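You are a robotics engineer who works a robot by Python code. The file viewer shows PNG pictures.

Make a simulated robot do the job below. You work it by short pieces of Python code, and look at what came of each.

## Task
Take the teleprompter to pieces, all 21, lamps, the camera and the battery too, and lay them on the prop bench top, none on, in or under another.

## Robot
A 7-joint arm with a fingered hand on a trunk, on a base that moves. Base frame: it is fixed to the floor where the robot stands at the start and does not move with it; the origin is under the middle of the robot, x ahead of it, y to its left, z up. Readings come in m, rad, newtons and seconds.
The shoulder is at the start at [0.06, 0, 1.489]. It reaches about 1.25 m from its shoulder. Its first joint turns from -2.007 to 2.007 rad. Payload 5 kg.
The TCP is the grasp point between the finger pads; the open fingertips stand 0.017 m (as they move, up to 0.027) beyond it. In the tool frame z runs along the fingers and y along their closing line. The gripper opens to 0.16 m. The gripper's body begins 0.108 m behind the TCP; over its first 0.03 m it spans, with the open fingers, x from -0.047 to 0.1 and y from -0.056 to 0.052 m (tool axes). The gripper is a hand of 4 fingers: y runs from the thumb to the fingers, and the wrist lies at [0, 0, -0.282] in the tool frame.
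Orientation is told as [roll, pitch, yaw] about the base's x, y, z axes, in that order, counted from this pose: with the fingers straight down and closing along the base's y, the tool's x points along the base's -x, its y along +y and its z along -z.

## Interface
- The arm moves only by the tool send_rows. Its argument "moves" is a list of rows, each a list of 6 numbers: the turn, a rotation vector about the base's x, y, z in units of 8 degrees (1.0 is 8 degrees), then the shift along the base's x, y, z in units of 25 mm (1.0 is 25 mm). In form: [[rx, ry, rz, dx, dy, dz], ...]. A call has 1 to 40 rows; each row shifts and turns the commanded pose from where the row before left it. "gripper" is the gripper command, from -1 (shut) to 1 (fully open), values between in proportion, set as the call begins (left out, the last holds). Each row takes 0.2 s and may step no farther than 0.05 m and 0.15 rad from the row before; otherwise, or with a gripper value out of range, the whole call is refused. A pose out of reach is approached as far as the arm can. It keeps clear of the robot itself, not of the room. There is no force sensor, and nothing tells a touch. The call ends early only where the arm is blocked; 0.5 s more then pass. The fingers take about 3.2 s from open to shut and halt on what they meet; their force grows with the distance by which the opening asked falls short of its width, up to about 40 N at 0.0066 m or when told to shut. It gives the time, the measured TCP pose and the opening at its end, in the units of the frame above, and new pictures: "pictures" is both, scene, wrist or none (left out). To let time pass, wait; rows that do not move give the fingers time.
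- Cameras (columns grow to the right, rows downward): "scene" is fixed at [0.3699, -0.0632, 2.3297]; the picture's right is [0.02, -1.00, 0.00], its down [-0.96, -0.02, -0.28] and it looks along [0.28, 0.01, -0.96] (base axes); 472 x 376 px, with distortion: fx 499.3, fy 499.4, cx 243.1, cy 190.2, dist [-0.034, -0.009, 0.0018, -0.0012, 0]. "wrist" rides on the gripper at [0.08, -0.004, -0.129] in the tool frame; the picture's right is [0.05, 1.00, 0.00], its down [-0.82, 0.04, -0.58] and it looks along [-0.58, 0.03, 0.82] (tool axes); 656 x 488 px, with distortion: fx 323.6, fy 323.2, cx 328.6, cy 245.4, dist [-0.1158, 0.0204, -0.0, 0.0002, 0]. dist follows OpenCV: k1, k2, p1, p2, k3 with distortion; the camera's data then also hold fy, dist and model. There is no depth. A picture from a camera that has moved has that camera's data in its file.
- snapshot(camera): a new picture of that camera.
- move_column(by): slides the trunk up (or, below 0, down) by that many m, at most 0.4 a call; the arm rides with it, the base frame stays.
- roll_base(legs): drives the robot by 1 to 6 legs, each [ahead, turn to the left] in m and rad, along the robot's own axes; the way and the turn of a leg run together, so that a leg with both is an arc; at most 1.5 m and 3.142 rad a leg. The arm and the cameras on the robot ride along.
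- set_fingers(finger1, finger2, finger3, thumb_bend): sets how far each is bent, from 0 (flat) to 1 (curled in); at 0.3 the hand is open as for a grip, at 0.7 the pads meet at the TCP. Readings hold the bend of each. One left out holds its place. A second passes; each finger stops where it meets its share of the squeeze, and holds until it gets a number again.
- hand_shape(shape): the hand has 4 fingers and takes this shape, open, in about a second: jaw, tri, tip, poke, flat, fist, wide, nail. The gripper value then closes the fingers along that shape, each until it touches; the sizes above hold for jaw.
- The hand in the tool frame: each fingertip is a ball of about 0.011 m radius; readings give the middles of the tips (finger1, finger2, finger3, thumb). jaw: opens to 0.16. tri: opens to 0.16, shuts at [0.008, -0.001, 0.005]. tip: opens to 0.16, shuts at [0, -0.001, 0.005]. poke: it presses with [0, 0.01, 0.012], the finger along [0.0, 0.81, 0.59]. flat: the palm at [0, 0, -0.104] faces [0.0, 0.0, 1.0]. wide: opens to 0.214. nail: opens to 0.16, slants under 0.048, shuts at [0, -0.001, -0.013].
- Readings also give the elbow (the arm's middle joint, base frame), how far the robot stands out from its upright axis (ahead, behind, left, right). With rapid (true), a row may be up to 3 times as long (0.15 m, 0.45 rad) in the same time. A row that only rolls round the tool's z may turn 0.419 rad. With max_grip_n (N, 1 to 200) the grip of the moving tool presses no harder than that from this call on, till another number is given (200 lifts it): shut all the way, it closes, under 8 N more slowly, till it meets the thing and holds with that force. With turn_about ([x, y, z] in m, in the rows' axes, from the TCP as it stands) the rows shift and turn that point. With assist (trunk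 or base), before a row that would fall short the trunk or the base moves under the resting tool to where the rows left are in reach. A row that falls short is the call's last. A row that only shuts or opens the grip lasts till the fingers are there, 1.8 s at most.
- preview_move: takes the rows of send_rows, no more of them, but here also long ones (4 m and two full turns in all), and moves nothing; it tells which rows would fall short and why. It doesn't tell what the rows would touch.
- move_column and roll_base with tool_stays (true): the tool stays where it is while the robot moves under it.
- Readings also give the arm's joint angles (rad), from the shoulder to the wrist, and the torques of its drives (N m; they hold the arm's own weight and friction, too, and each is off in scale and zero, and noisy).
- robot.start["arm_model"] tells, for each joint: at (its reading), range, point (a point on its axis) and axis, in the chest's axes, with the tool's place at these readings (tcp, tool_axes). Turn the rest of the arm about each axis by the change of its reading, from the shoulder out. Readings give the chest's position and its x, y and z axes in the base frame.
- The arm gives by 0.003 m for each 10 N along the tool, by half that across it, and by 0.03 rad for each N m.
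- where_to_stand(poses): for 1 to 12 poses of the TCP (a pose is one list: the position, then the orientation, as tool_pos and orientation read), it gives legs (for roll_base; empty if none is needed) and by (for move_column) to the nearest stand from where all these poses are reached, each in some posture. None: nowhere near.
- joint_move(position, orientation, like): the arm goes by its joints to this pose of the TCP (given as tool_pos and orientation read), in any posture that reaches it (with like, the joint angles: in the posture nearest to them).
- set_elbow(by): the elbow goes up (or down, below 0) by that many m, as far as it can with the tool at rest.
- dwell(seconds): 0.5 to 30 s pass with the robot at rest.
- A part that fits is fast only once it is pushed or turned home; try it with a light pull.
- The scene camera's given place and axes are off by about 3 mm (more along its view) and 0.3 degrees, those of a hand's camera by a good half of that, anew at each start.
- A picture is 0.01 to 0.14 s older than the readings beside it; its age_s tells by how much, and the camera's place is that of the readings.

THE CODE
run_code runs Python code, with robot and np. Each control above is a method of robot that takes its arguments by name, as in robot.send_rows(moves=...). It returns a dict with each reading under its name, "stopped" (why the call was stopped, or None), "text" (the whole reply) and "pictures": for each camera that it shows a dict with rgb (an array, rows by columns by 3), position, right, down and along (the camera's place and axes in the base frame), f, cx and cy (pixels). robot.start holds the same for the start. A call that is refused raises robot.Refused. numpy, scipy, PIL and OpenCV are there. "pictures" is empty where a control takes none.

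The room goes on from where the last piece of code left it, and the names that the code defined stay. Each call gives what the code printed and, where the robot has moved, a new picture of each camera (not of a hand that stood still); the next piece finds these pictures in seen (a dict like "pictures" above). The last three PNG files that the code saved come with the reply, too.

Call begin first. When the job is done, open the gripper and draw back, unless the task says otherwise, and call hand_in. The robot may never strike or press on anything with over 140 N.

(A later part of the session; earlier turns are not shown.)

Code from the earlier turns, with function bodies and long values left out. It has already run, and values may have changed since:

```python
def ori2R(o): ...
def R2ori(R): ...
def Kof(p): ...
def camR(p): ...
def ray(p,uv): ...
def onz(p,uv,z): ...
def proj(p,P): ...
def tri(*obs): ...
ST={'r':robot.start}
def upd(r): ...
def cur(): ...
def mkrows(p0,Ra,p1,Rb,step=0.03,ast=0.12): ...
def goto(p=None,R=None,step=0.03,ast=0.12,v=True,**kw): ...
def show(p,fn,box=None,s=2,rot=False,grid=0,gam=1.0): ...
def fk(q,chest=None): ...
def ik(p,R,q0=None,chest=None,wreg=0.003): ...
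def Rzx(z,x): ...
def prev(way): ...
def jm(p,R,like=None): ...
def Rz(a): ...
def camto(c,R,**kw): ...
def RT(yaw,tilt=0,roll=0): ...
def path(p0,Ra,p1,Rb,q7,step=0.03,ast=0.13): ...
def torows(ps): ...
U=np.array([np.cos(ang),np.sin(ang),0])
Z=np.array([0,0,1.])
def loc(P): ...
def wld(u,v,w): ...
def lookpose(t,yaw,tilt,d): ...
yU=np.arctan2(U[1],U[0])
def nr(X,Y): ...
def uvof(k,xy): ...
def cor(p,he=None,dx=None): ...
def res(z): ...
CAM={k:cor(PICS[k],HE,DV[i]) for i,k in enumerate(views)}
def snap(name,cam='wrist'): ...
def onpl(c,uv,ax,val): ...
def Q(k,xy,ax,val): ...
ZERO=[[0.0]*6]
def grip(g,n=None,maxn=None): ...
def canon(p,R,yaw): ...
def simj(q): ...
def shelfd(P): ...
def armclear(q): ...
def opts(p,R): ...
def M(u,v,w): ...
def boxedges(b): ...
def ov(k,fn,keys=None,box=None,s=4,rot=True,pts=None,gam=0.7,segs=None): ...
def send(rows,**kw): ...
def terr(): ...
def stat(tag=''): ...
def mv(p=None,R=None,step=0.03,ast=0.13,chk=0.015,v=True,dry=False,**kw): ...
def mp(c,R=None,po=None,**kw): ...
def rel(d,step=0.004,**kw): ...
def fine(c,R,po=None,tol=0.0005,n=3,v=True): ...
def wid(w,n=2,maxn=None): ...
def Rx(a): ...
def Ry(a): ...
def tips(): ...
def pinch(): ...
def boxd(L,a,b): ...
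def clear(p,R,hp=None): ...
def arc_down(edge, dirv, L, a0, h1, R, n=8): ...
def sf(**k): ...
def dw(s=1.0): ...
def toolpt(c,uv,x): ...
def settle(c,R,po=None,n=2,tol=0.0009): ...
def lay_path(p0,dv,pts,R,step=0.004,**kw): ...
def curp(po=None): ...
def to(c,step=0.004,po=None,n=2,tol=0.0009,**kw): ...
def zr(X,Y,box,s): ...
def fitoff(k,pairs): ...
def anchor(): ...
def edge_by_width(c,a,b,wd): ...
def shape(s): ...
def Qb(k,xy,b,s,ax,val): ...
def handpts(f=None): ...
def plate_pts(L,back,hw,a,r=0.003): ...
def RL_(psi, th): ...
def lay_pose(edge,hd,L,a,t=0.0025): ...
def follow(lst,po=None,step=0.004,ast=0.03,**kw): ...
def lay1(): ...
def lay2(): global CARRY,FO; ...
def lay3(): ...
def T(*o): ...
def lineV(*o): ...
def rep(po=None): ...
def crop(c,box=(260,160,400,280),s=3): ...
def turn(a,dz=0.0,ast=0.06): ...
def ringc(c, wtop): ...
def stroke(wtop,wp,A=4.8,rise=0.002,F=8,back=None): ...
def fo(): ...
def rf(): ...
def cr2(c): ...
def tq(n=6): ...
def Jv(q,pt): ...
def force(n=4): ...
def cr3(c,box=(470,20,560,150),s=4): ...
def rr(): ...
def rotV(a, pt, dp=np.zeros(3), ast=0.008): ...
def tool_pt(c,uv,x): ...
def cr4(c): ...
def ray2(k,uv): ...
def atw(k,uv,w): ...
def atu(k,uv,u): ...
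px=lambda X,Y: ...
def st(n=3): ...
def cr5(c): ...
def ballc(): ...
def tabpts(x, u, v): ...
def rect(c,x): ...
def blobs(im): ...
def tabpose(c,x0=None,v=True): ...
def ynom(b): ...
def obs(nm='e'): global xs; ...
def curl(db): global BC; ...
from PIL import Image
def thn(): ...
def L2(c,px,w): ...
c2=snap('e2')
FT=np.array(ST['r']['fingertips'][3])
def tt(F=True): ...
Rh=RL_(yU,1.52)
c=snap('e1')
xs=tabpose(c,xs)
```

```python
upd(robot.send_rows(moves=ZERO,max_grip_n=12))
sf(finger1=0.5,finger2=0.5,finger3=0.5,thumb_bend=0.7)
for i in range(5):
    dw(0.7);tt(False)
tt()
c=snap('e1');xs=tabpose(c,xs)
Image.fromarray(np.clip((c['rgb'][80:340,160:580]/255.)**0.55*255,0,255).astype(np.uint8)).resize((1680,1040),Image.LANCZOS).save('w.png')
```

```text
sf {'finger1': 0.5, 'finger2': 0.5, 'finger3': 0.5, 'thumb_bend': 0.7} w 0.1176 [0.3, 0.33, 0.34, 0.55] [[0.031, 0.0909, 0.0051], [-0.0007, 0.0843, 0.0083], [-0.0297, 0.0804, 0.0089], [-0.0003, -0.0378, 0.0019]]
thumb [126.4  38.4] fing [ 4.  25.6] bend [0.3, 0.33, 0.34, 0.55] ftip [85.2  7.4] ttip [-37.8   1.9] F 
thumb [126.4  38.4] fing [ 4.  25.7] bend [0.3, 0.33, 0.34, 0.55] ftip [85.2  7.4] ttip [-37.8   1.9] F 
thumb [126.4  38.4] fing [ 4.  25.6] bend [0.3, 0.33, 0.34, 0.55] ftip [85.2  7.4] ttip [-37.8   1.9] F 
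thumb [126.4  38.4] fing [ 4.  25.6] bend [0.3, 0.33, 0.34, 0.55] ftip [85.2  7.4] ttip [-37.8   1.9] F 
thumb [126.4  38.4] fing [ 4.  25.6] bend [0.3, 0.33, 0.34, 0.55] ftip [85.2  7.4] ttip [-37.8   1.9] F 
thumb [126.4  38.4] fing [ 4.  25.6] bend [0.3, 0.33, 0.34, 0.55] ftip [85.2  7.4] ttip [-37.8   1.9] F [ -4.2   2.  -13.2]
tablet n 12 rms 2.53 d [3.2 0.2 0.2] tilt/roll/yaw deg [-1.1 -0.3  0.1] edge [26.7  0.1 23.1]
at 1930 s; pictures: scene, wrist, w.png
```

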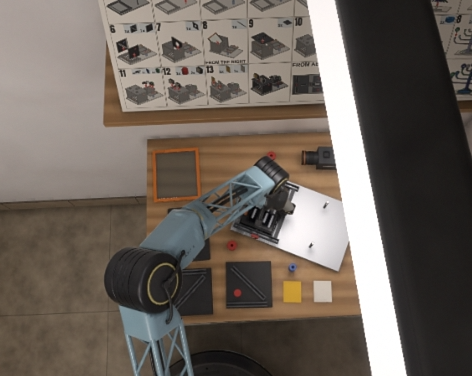

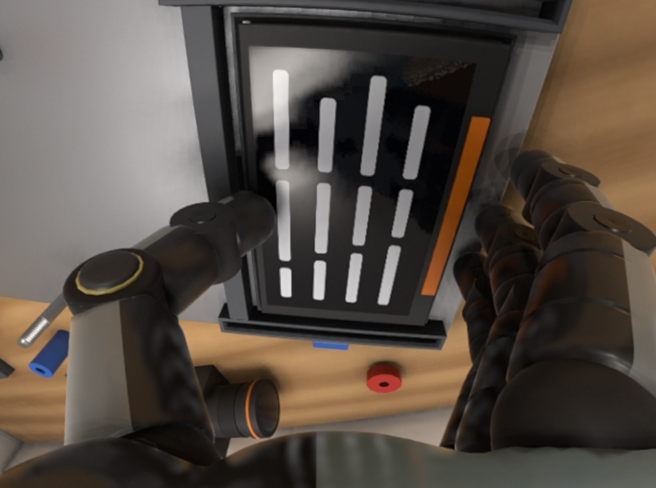

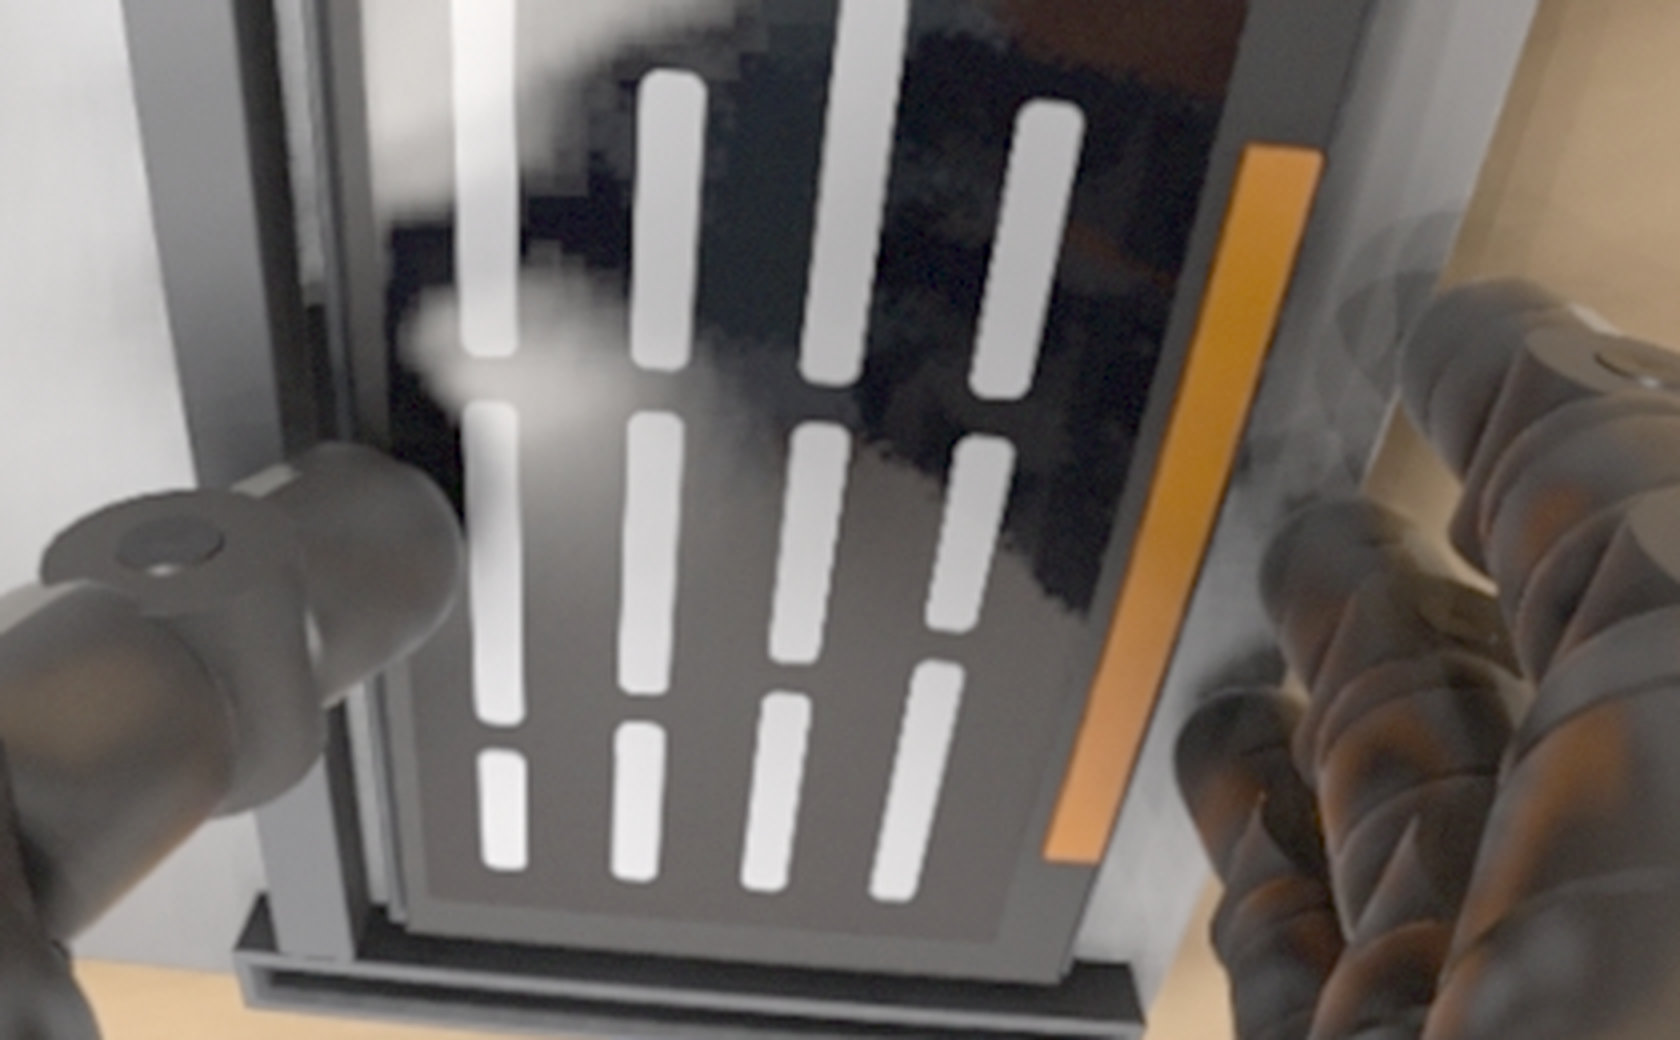

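```python
def thc(): return curp(np.array(ST['r']['fingertips'][3]))
rotV(0.022,thc(),ast=0.008);tt()
upd(robot.send_rows(moves=ZERO,max_grip_n=25))
sf(finger1=0.5,finger2=0.5,finger3=0.5,thumb_bend=0.7)
for i in range(3):
    dw(0.7);tt(False)
tt();print(tips())
c=snap('e1');xs=tabpose(c,xs)
def vw(c): Image.fromarray(np.clip((c['rgb'][60:360,140:600]/255.)**0.55*255,0,255).astype(np.uint8)).resize((1610,1050),Image.LANCZOS).save('w.png')
vw(c)
```

```text
thumb [126.2  36.9] fing [ 5.4 26.6] bend [0.3, 0.33, 0.36, 0.56] ftip [83.8  7.7] ttip [-37.3   2.7] F [ -2.1   1.  -12.2]
sf {'finger1': 0.5, 'finger2': 0.5, 'finger3': 0.5, 'thumb_bend': 0.7} w 0.099 [0.37, 0.37, 0.37, 0.6] [[0.0303, 0.0752, 0.0091], [-0.0008, 0.0754, 0.0103], [-0.0304, 0.0751, 0.009], [0.0001, -0.0341, 0.0043]]
thumb [125.   37.5] fing [16.8 28.1] bend [0.37, 0.38, 0.38, 0.6] ftip [74.4  8.7] ttip [-34.1   4.3] F 
thumb [125.   37.5] fing [16.8 28.1] bend [0.37, 0.38, 0.38, 0.6] ftip [74.4  8.7] ttip [-34.1   4.3] F 
thumb [125.   37.5] fing [16.8 28.1] bend [0.37, 0.38, 0.38, 0.6] ftip [74.4  8.7] ttip [-34.1   4.3] F 
thumb [125.   37.5] fing [16.8 28.1] bend [0.37, 0.38, 0.38, 0.6] ftip [74.4  8.7] ttip [-34.1   4.3] F [ -8.3   0.6 -17.4]
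[[ 16.2 -28.9  27.5]
 [ 15.9   1.6  27.7]
 [ 18.2  31.3  29.1]
 [125.    2.   37.5]]
tablet n 11 rms 1.86 d [1.1 0.9 0.2] tilt/roll/yaw deg [-0.5  0.1  0. ] edge [24.6  0.8 24.4]
at 1938 s; pictures: scene, wrist, w.png
```

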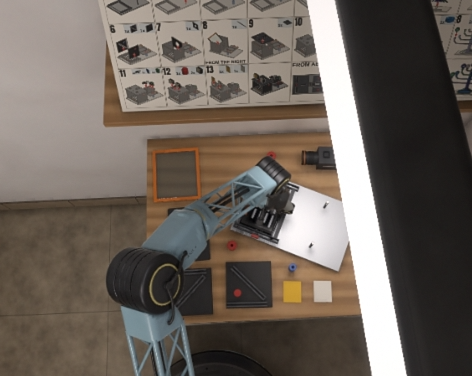

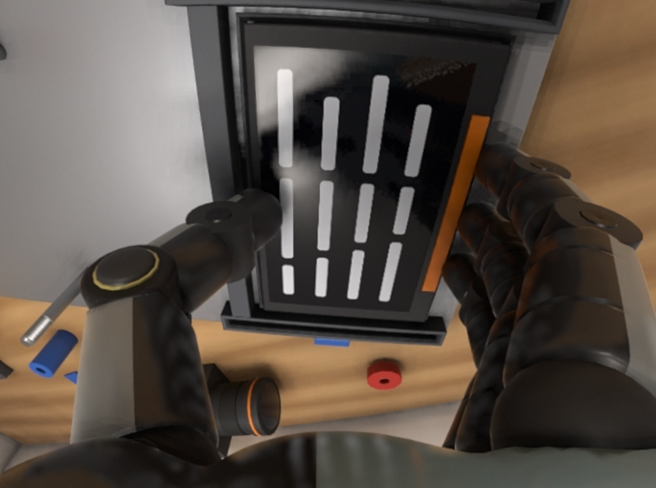

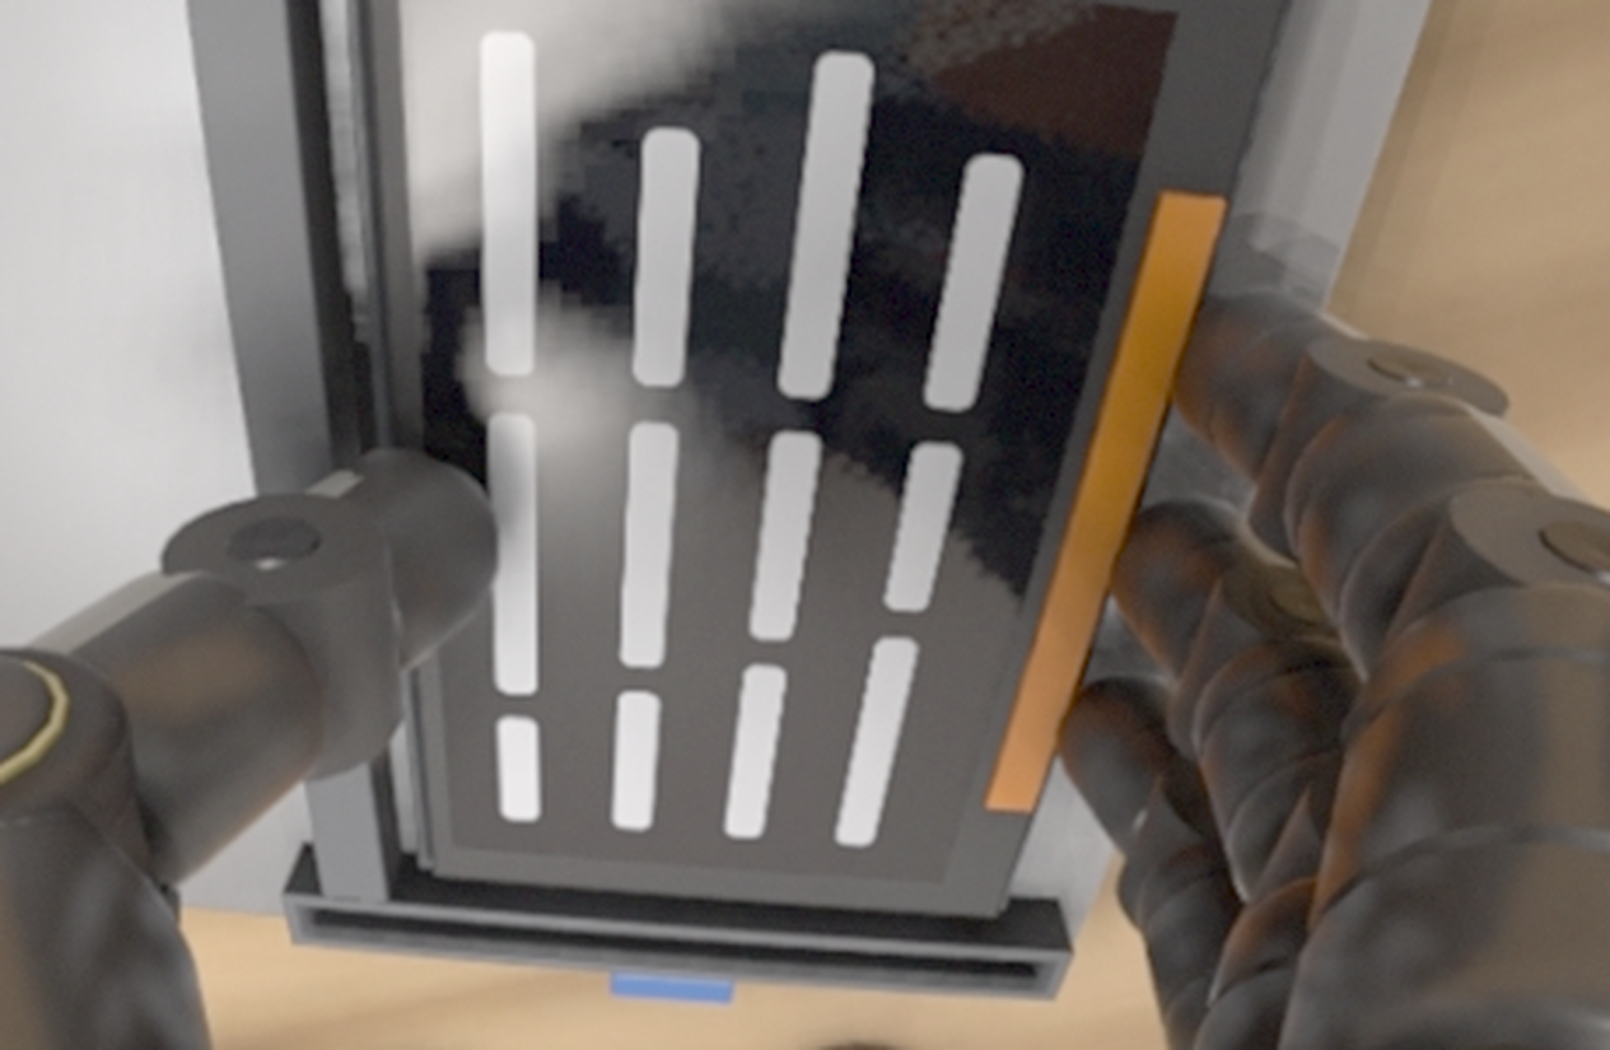

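```python
def ob2():
    global xs
    xs=tabpose(snap('e'),xs,False);e=loc(tabpts(xs,[23.5],[0]))[0]*1000;t=tips()
    a=xs[3];d=t[:3].mean(0)[[0,2]]-e[[0,2]];x_=d@[np.cos(a),-np.sin(a)];n_=d@[np.sin(a),np.cos(a)]
    print('th %.2f thumb'%thn(),t[3][[0,2]],'fing',np.round(t[:3][:,[0,2]].mean(0),1),'bend',ST['r']['bend'],'tilt %.1f'%np.degrees(a),'rel x %.1f n %.1f'%(x_,n_),'piv',np.round(xs[:3],1),'yaw %.1f'%np.degrees(xs[5]))
    return a,x_,n_
for i in range(4):
    rotV(0.015,thc(),ast=0.008);a,x_,n_=ob2()
    if n_>8: break
vw(CAM['e'])
```

```text
th 1.53 thumb [125.5  35.8] fing [17.3 28.6] bend [0.37, 0.38, 0.38, 0.6] tilt -0.6 rel x -8.2 n 5.2 piv [ 2.   1.4 -0.3] yaw 0.1
th 1.55 thumb [126.4  36.3] fing [19.2 31.3] bend [0.38, 0.38, 0.38, 0.6] tilt -0.6 rel x -6.2 n 7.5 piv [2.  0.1 0.1] yaw 0.0
th 1.56 thumb [126.8  36.3] fing [19.8 33.3] bend [0.38, 0.38, 0.39, 0.6] tilt -0.5 rel x -6.2 n 8.6 piv [2.6 0.5 0.7] yaw 0.0
at 1940 s; pictures: scene, wrist, w.png
```

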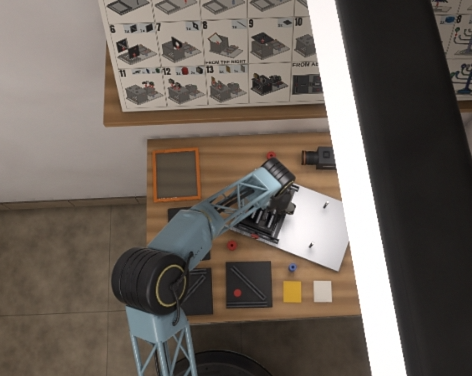

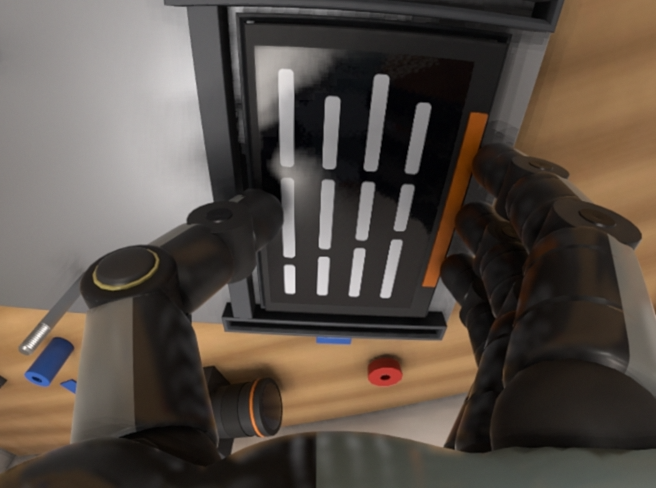

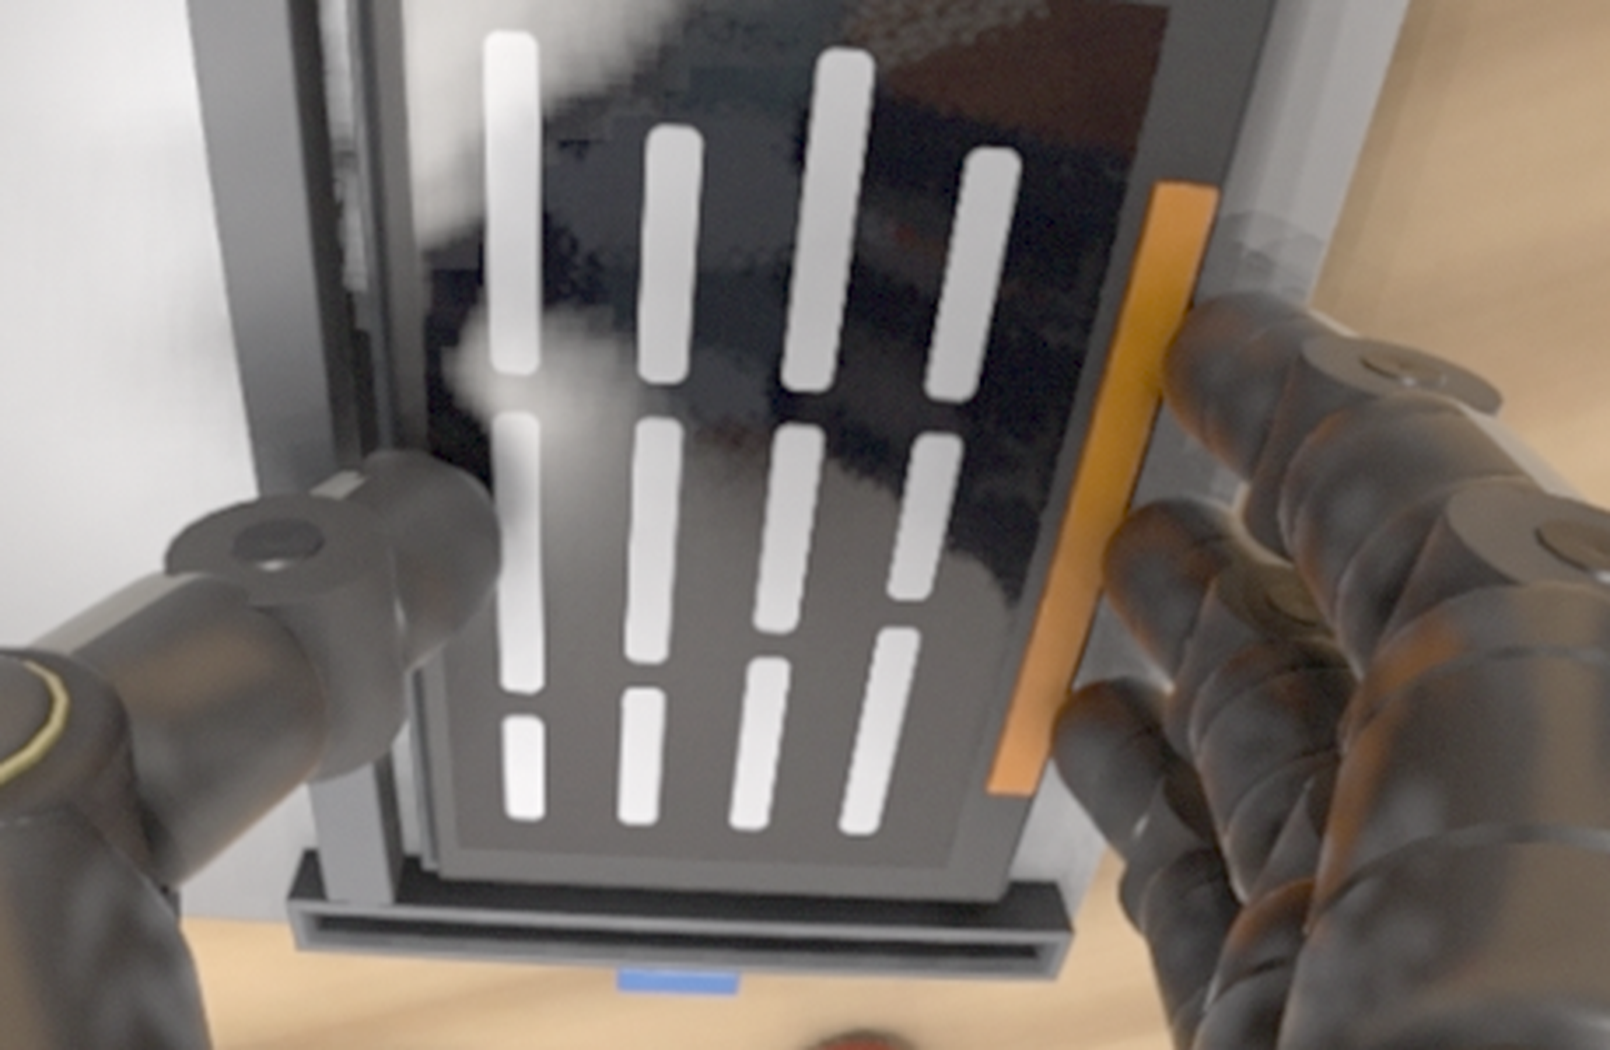

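```python
sf(finger1=0.33,finger2=0.33,finger3=0.33,thumb_bend=0.56)
rel(Z*0.012,step=0.003,v=False);rel(Z*0.025,step=0.008,v=False);anchor()
shape('jaw');dw(1.0)
upd(robot.send_rows(moves=ZERO*3,gripper=0.107/0.08-1,max_grip_n=40));dw(2.0)
print(ST['r']['gripper_width'],ST['r']['fingertips'],ST['r'].get('bend'))
FT=np.array(ST['r']['fingertips'][3]);print(tips())
c=snap('e1');xs=tabpose(c,xs);vw(c)
```

```text
sf {'finger1': 0.33, 'finger2': 0.33, 'finger3': 0.33, 'thumb_bend': 0.56} w 0.1082 [0.34, 0.34, 0.33, 0.43] [[0.0302, 0.0808, 0.0092], [0.0002, 0.0803, 0.0097], [-0.0293, 0.0849, 0.007], [0.0007, -0.0383, 0.0063]]
0.1064 [[0.0295, 0.0648, 0.0064], [0.0001, 0.0642, 0.0059], [-0.0296, 0.0644, 0.0062], [0.0003, -0.0659, 0.0039]] [0.44, 0.43, 0.43, 0.43]
[[ 23.6 -28.6  64.5]
 [ 24.    0.8  65. ]
 [ 23.5  30.5  64.6]
 [154.1   1.5  65. ]]
tablet n 11 rms 0.53 d [1.4 1.5 1. ] tilt/roll/yaw deg [-0.4  0.1 -0. ] edge [24.9  1.5 25.4]
at 1950 s; pictures: scene, wrist, w.png
```

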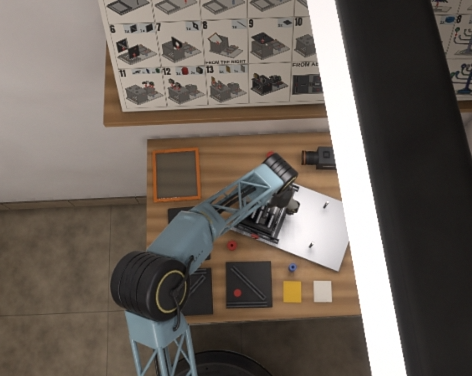

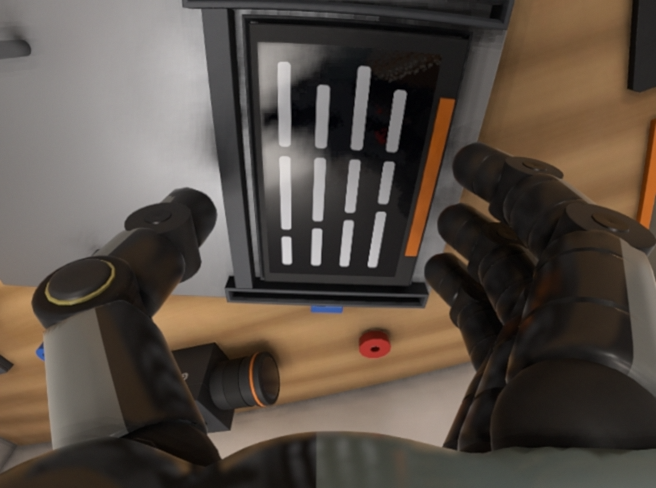

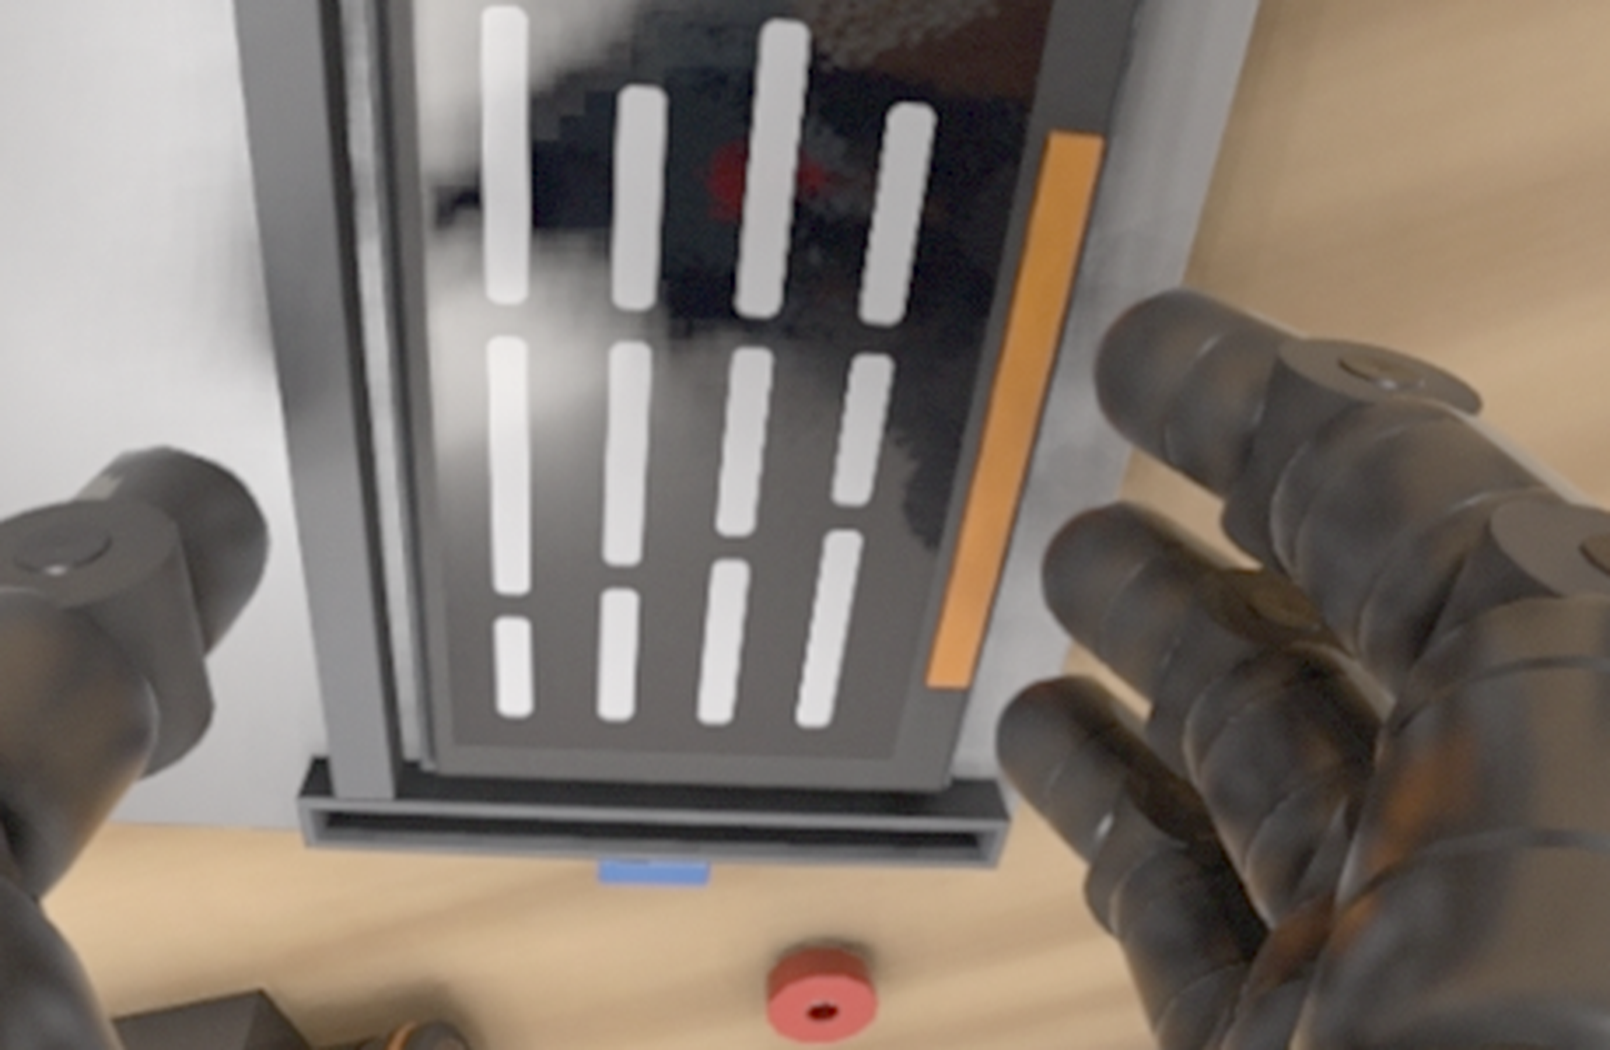

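```python
wid(0.095,3);dw(1.5);FT=np.array(ST['r']['fingertips'][3]);print(FT,ST['r']['gripper_width'])
Rh=RL_(yU,1.525);anchor()
mp(M(130,0,52),Rh,po=FT,chk=None,step=0.01,v=False);dw(0.5);tt(False)
mp(M(130,0,44),Rh,po=FT,chk=None,step=0.003,v=False);T0=tq(4)[0];tt(False)
for w in (40,38,36,34,32,30):
    mp(M(130,0,w),Rh,po=FT,chk=None,step=0.002,v=False);tt(False);f=force(3);print(f)
    if f[2]<-5: break
c=snap('e1');xs=tabpose(c,xs);vw(c)
```

```text
[-0.0005 -0.0603  0.0041] 0.0943
thumb [130.   51.9] fing [11.9 45.2] bend [0.46, 0.46, 0.46, 0.47] ftip [58.   5.8] ttip [-60.3   4.1] F 
thumb [130.7  45.4] fing [12.6 38.7] bend [0.46, 0.46, 0.46, 0.47] ftip [58.   5.8] ttip [-60.3   4.1] F 
thumb [131.6  40.9] fing [13.5 33.8] bend [0.46, 0.46, 0.46, 0.47] ftip [58.   5.8] ttip [-60.3   4.1] F 
[ 0.2  0.1 -1.5]
thumb [132.9  40.2] fing [13.8 31.5] bend [0.46, 0.46, 0.46, 0.47] ftip [58.   5.8] ttip [-61.4   3.3] F 
[-0.7  0.3 -2.7]
thumb [132.   39.5] fing [13.8 31.2] bend [0.46, 0.46, 0.46, 0.47] ftip [58.   5.8] ttip [-60.5   4.5] F 
[-0.6  0.6 -5.4]
tablet n 10 rms 0.58 d [ 2.9  1.3 -0.7] tilt/roll/yaw deg [ 0.3  0.9 -0.1] edge [26.4  1.4 24.9]
at 1964 s; pictures: scene, wrist, w.png
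```

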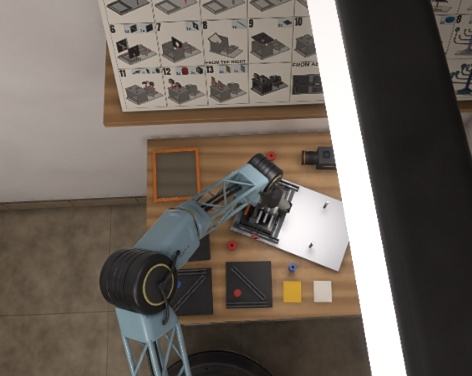

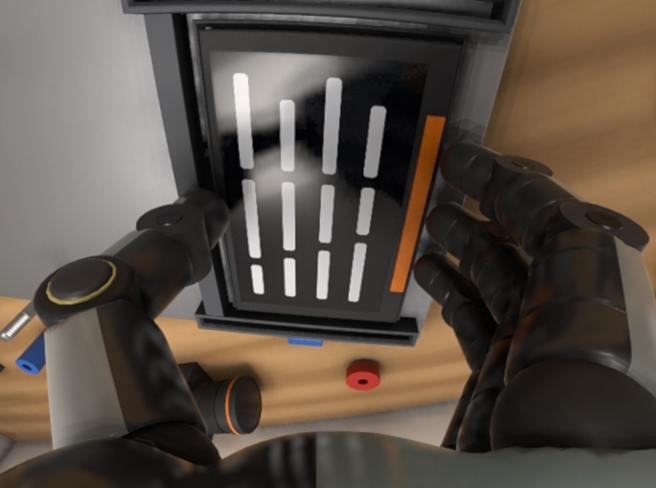

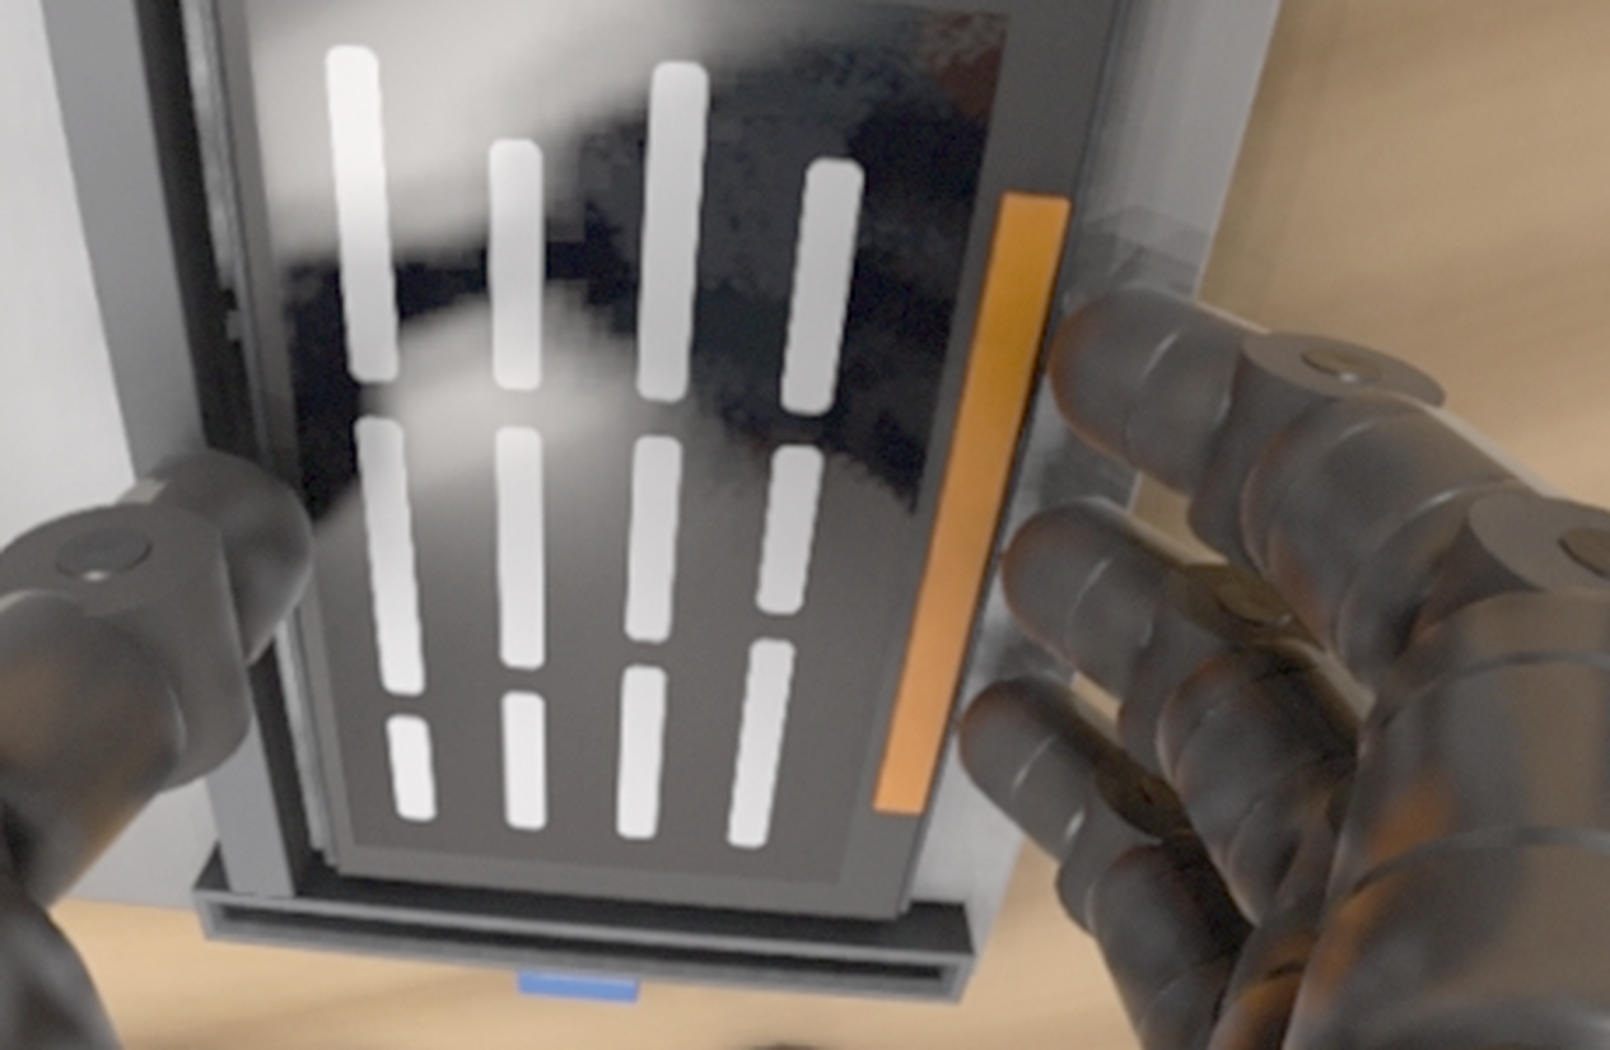

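```python
rel(-U*0.004-Z*0.002,step=0.0015,v=False);tt()
rel(-Z*0.002,step=0.001,v=False);tt()
c=snap('e1');xs=tabpose(c,xs);vw(c)
```

```text
thumb [131.4  40.9] fing [10.6 30.9] bend [0.46, 0.46, 0.46, 0.46] ftip [58.   5.8] ttip [-63.2   3.8] F [-3.8 -0.5 -6.3]
thumb [125.9  35.7] fing [ 8.8 27.1] bend [0.46, 0.46, 0.46, 0.47] ftip [58.   5.8] ttip [-59.4   3.4] F [ 1.5 -0.1 -4. ]
tablet n 10 rms 0.97 d [3.2 0.4 0.2] tilt/roll/yaw deg [-0.8 -0.3  0.1] edge [26.7  0.2 23.7]
at 1969 s; pictures: scene, wrist, w.png
```

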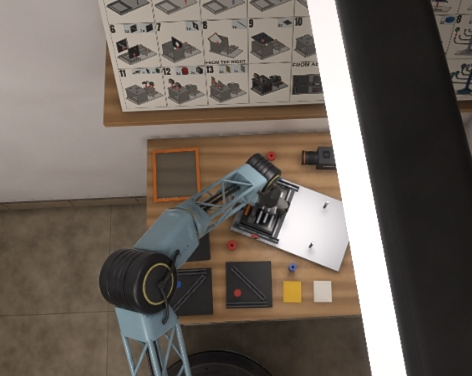

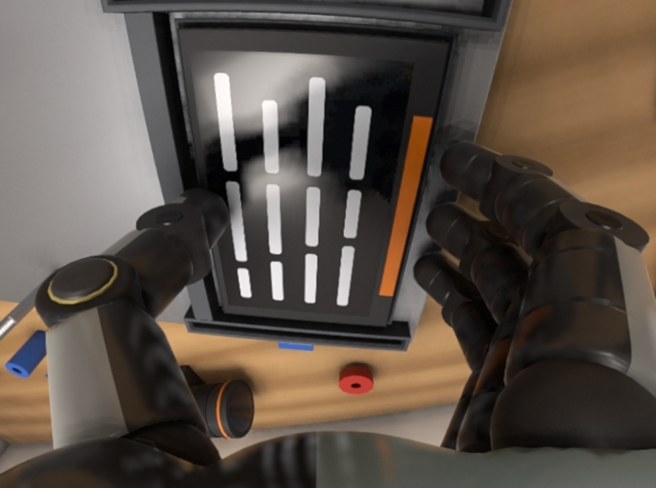

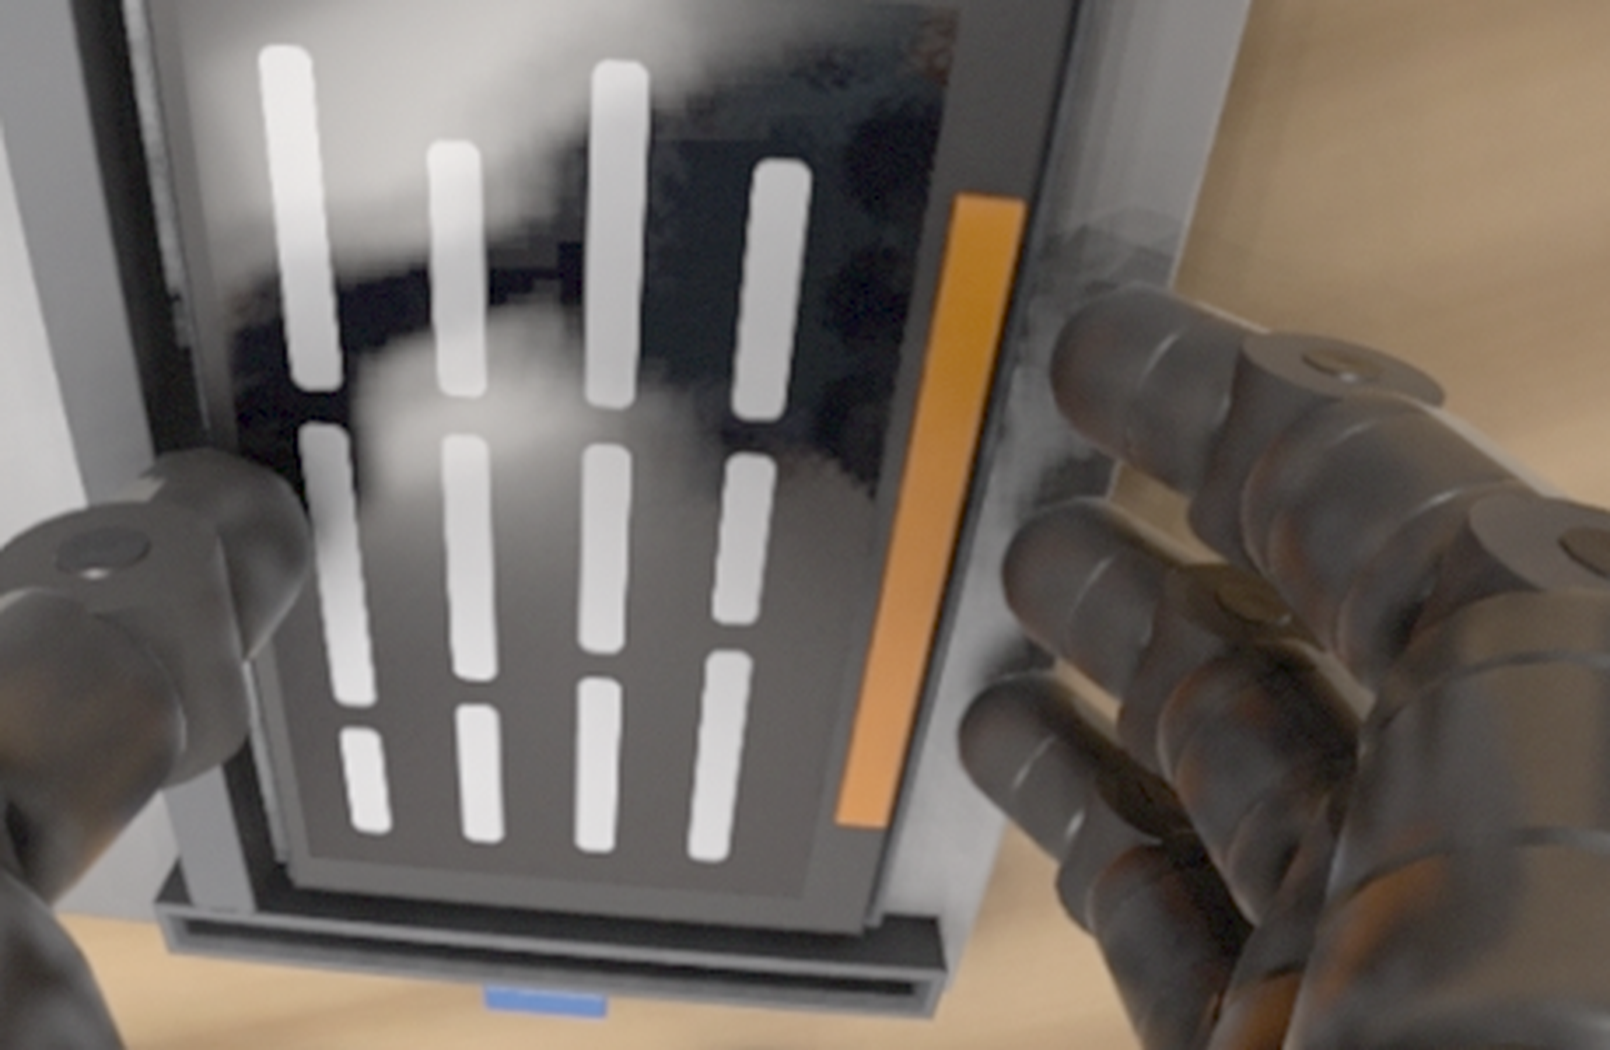

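```python
rel(-Z*0.0015+U*0.001,step=0.001,v=False);tt()
grip(-1,3,25)
for i in range(3):
    dw(0.7);tt(False)
tt();print(ST['r']['gripper_width'],tips());ob2();vw(CAM['e'])
```

```text
thumb [129.   36.9] fing [10.2 28.2] bend [0.46, 0.46, 0.46, 0.46] ftip [58.   5.8] ttip [-61.1   3.9] F [ 0.6 -1.2 -7.4]
thumb [124.   34.9] fing [13.8 28.2] bend [0.49, 0.49, 0.49, 0.48] ftip [53.6  5.3] ttip [-56.8   4.9] F 
thumb [124.2  35. ] fing [15.  28.1] bend [0.49, 0.49, 0.49, 0.49] ftip [53.3  5.7] ttip [-56.1   5. ] F 
thumb [124.2  34.9] fing [15.  28.1] bend [0.49, 0.49, 0.49, 0.49] ftip [53.3  5.7] ttip [-56.1   5. ] F 
thumb [124.2  34.9] fing [15.  28.1] bend [0.49, 0.49, 0.49, 0.49] ftip [53.3  5.7] ttip [-56.1   5. ] F [-0.2 -0.5 -8.7]
0.0843 [[ 15.1 -32.5  27.1]
 [ 15.1  -2.9  28.3]
 [ 14.7  27.6  28.8]
 [124.2  -0.7  34.9]]
th 1.51 thumb [124.2  34.9] fing [15.  28.1] bend [0.49, 0.49, 0.49, 0.49] tilt -0.6 rel x -11.1 n 4.3 piv [2.6 0.7 0. ] yaw 0.0
at 1977 s; pictures: scene, wrist, w.png
```

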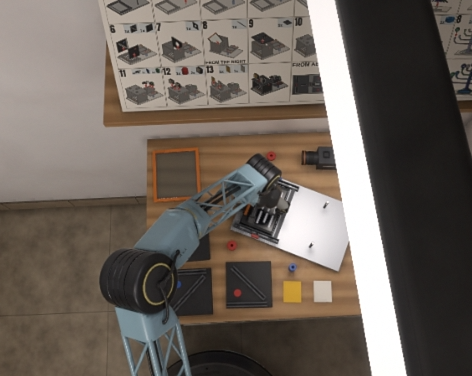

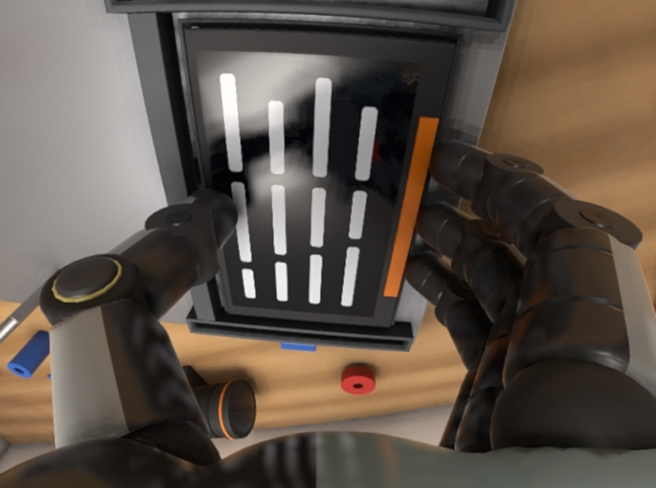

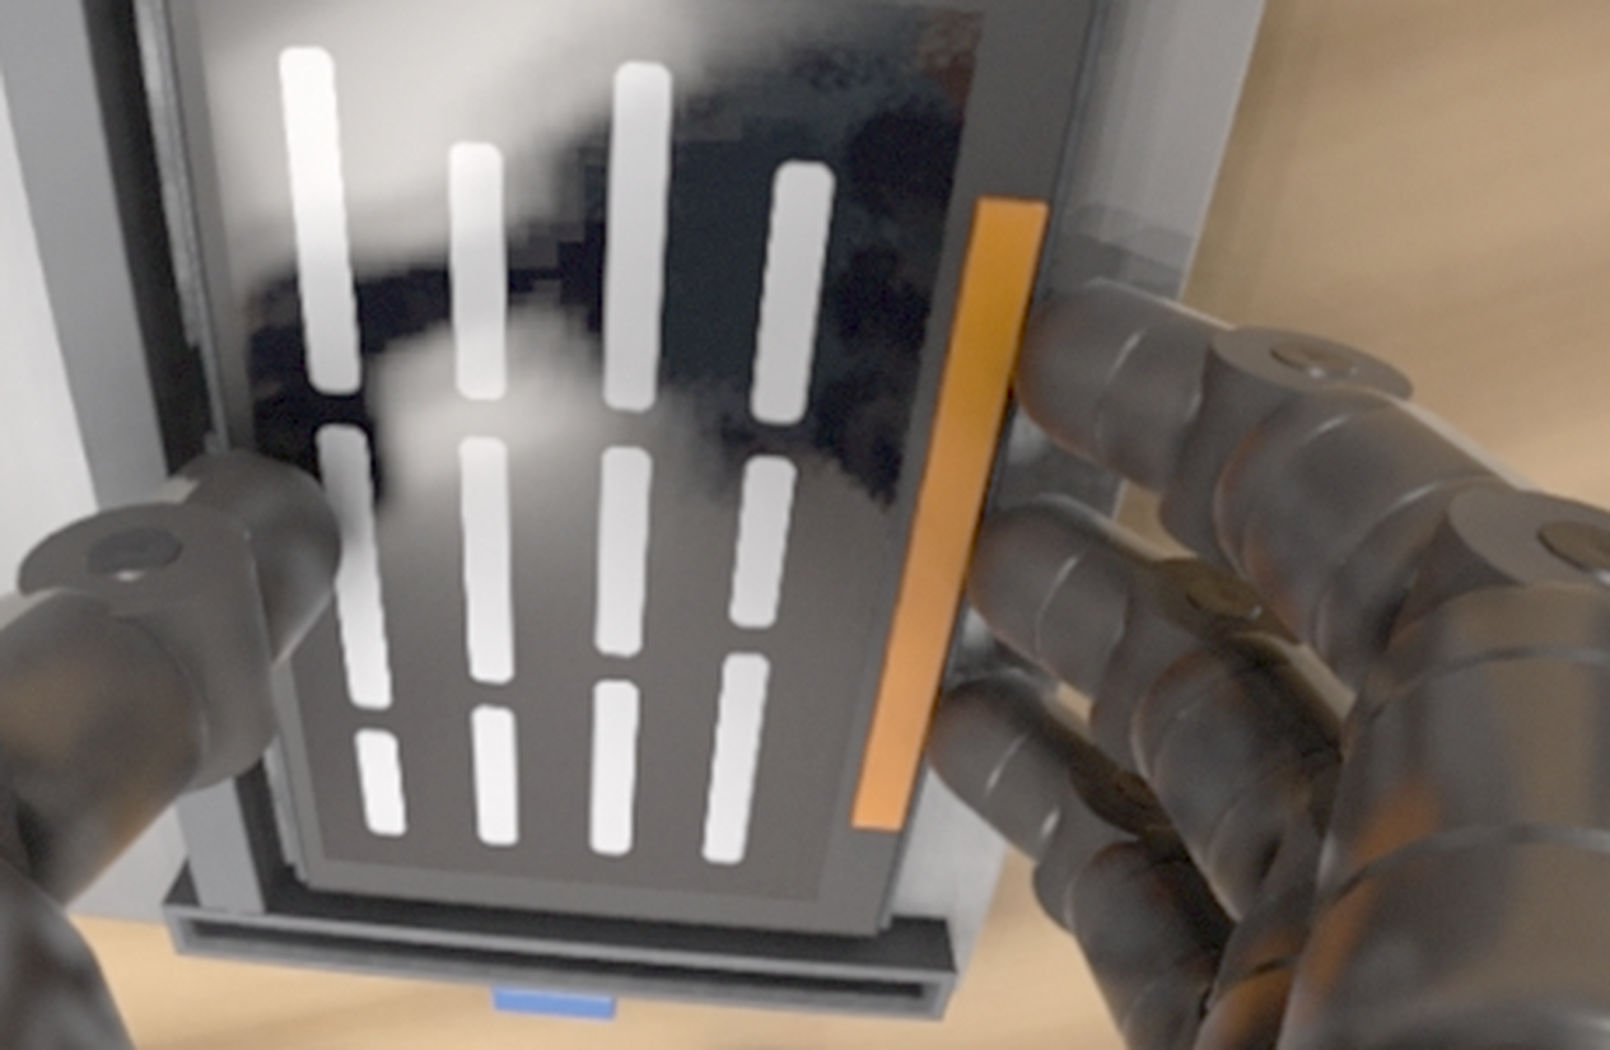

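```python
for i in range(5):
    rotV(0.015,thc(),ast=0.008);a,x_,n_=ob2();print(ST['r']['gripper_width'])
    if n_>7.5: break
vw(CAM['e'])
```

```text
th 1.52 thumb [123.8  34.6] fing [16.8 27.9] bend [0.49, 0.49, 0.49, 0.5] tilt -0.2 rel x -9.3 n 4.1 piv [ 2.7  1.4 -0.7] yaw 0.0
0.0833
th 1.54 thumb [120.7  35.1] fing [16.3 28.1] bend [0.49, 0.5, 0.49, 0.5] tilt -0.4 rel x -10.1 n 5.3 piv [ 2.9  1.3 -1.4] yaw 0.0
0.0816
th 1.55 thumb [121.7  36.4] fing [17.8 31.8] bend [0.5, 0.5, 0.5, 0.5] tilt -0.0 rel x -7.6 n 7.8 piv [ 1.9  1.2 -0.9] yaw -0.0
0.0802
at 1979 s; pictures: scene, wrist, w.png
```

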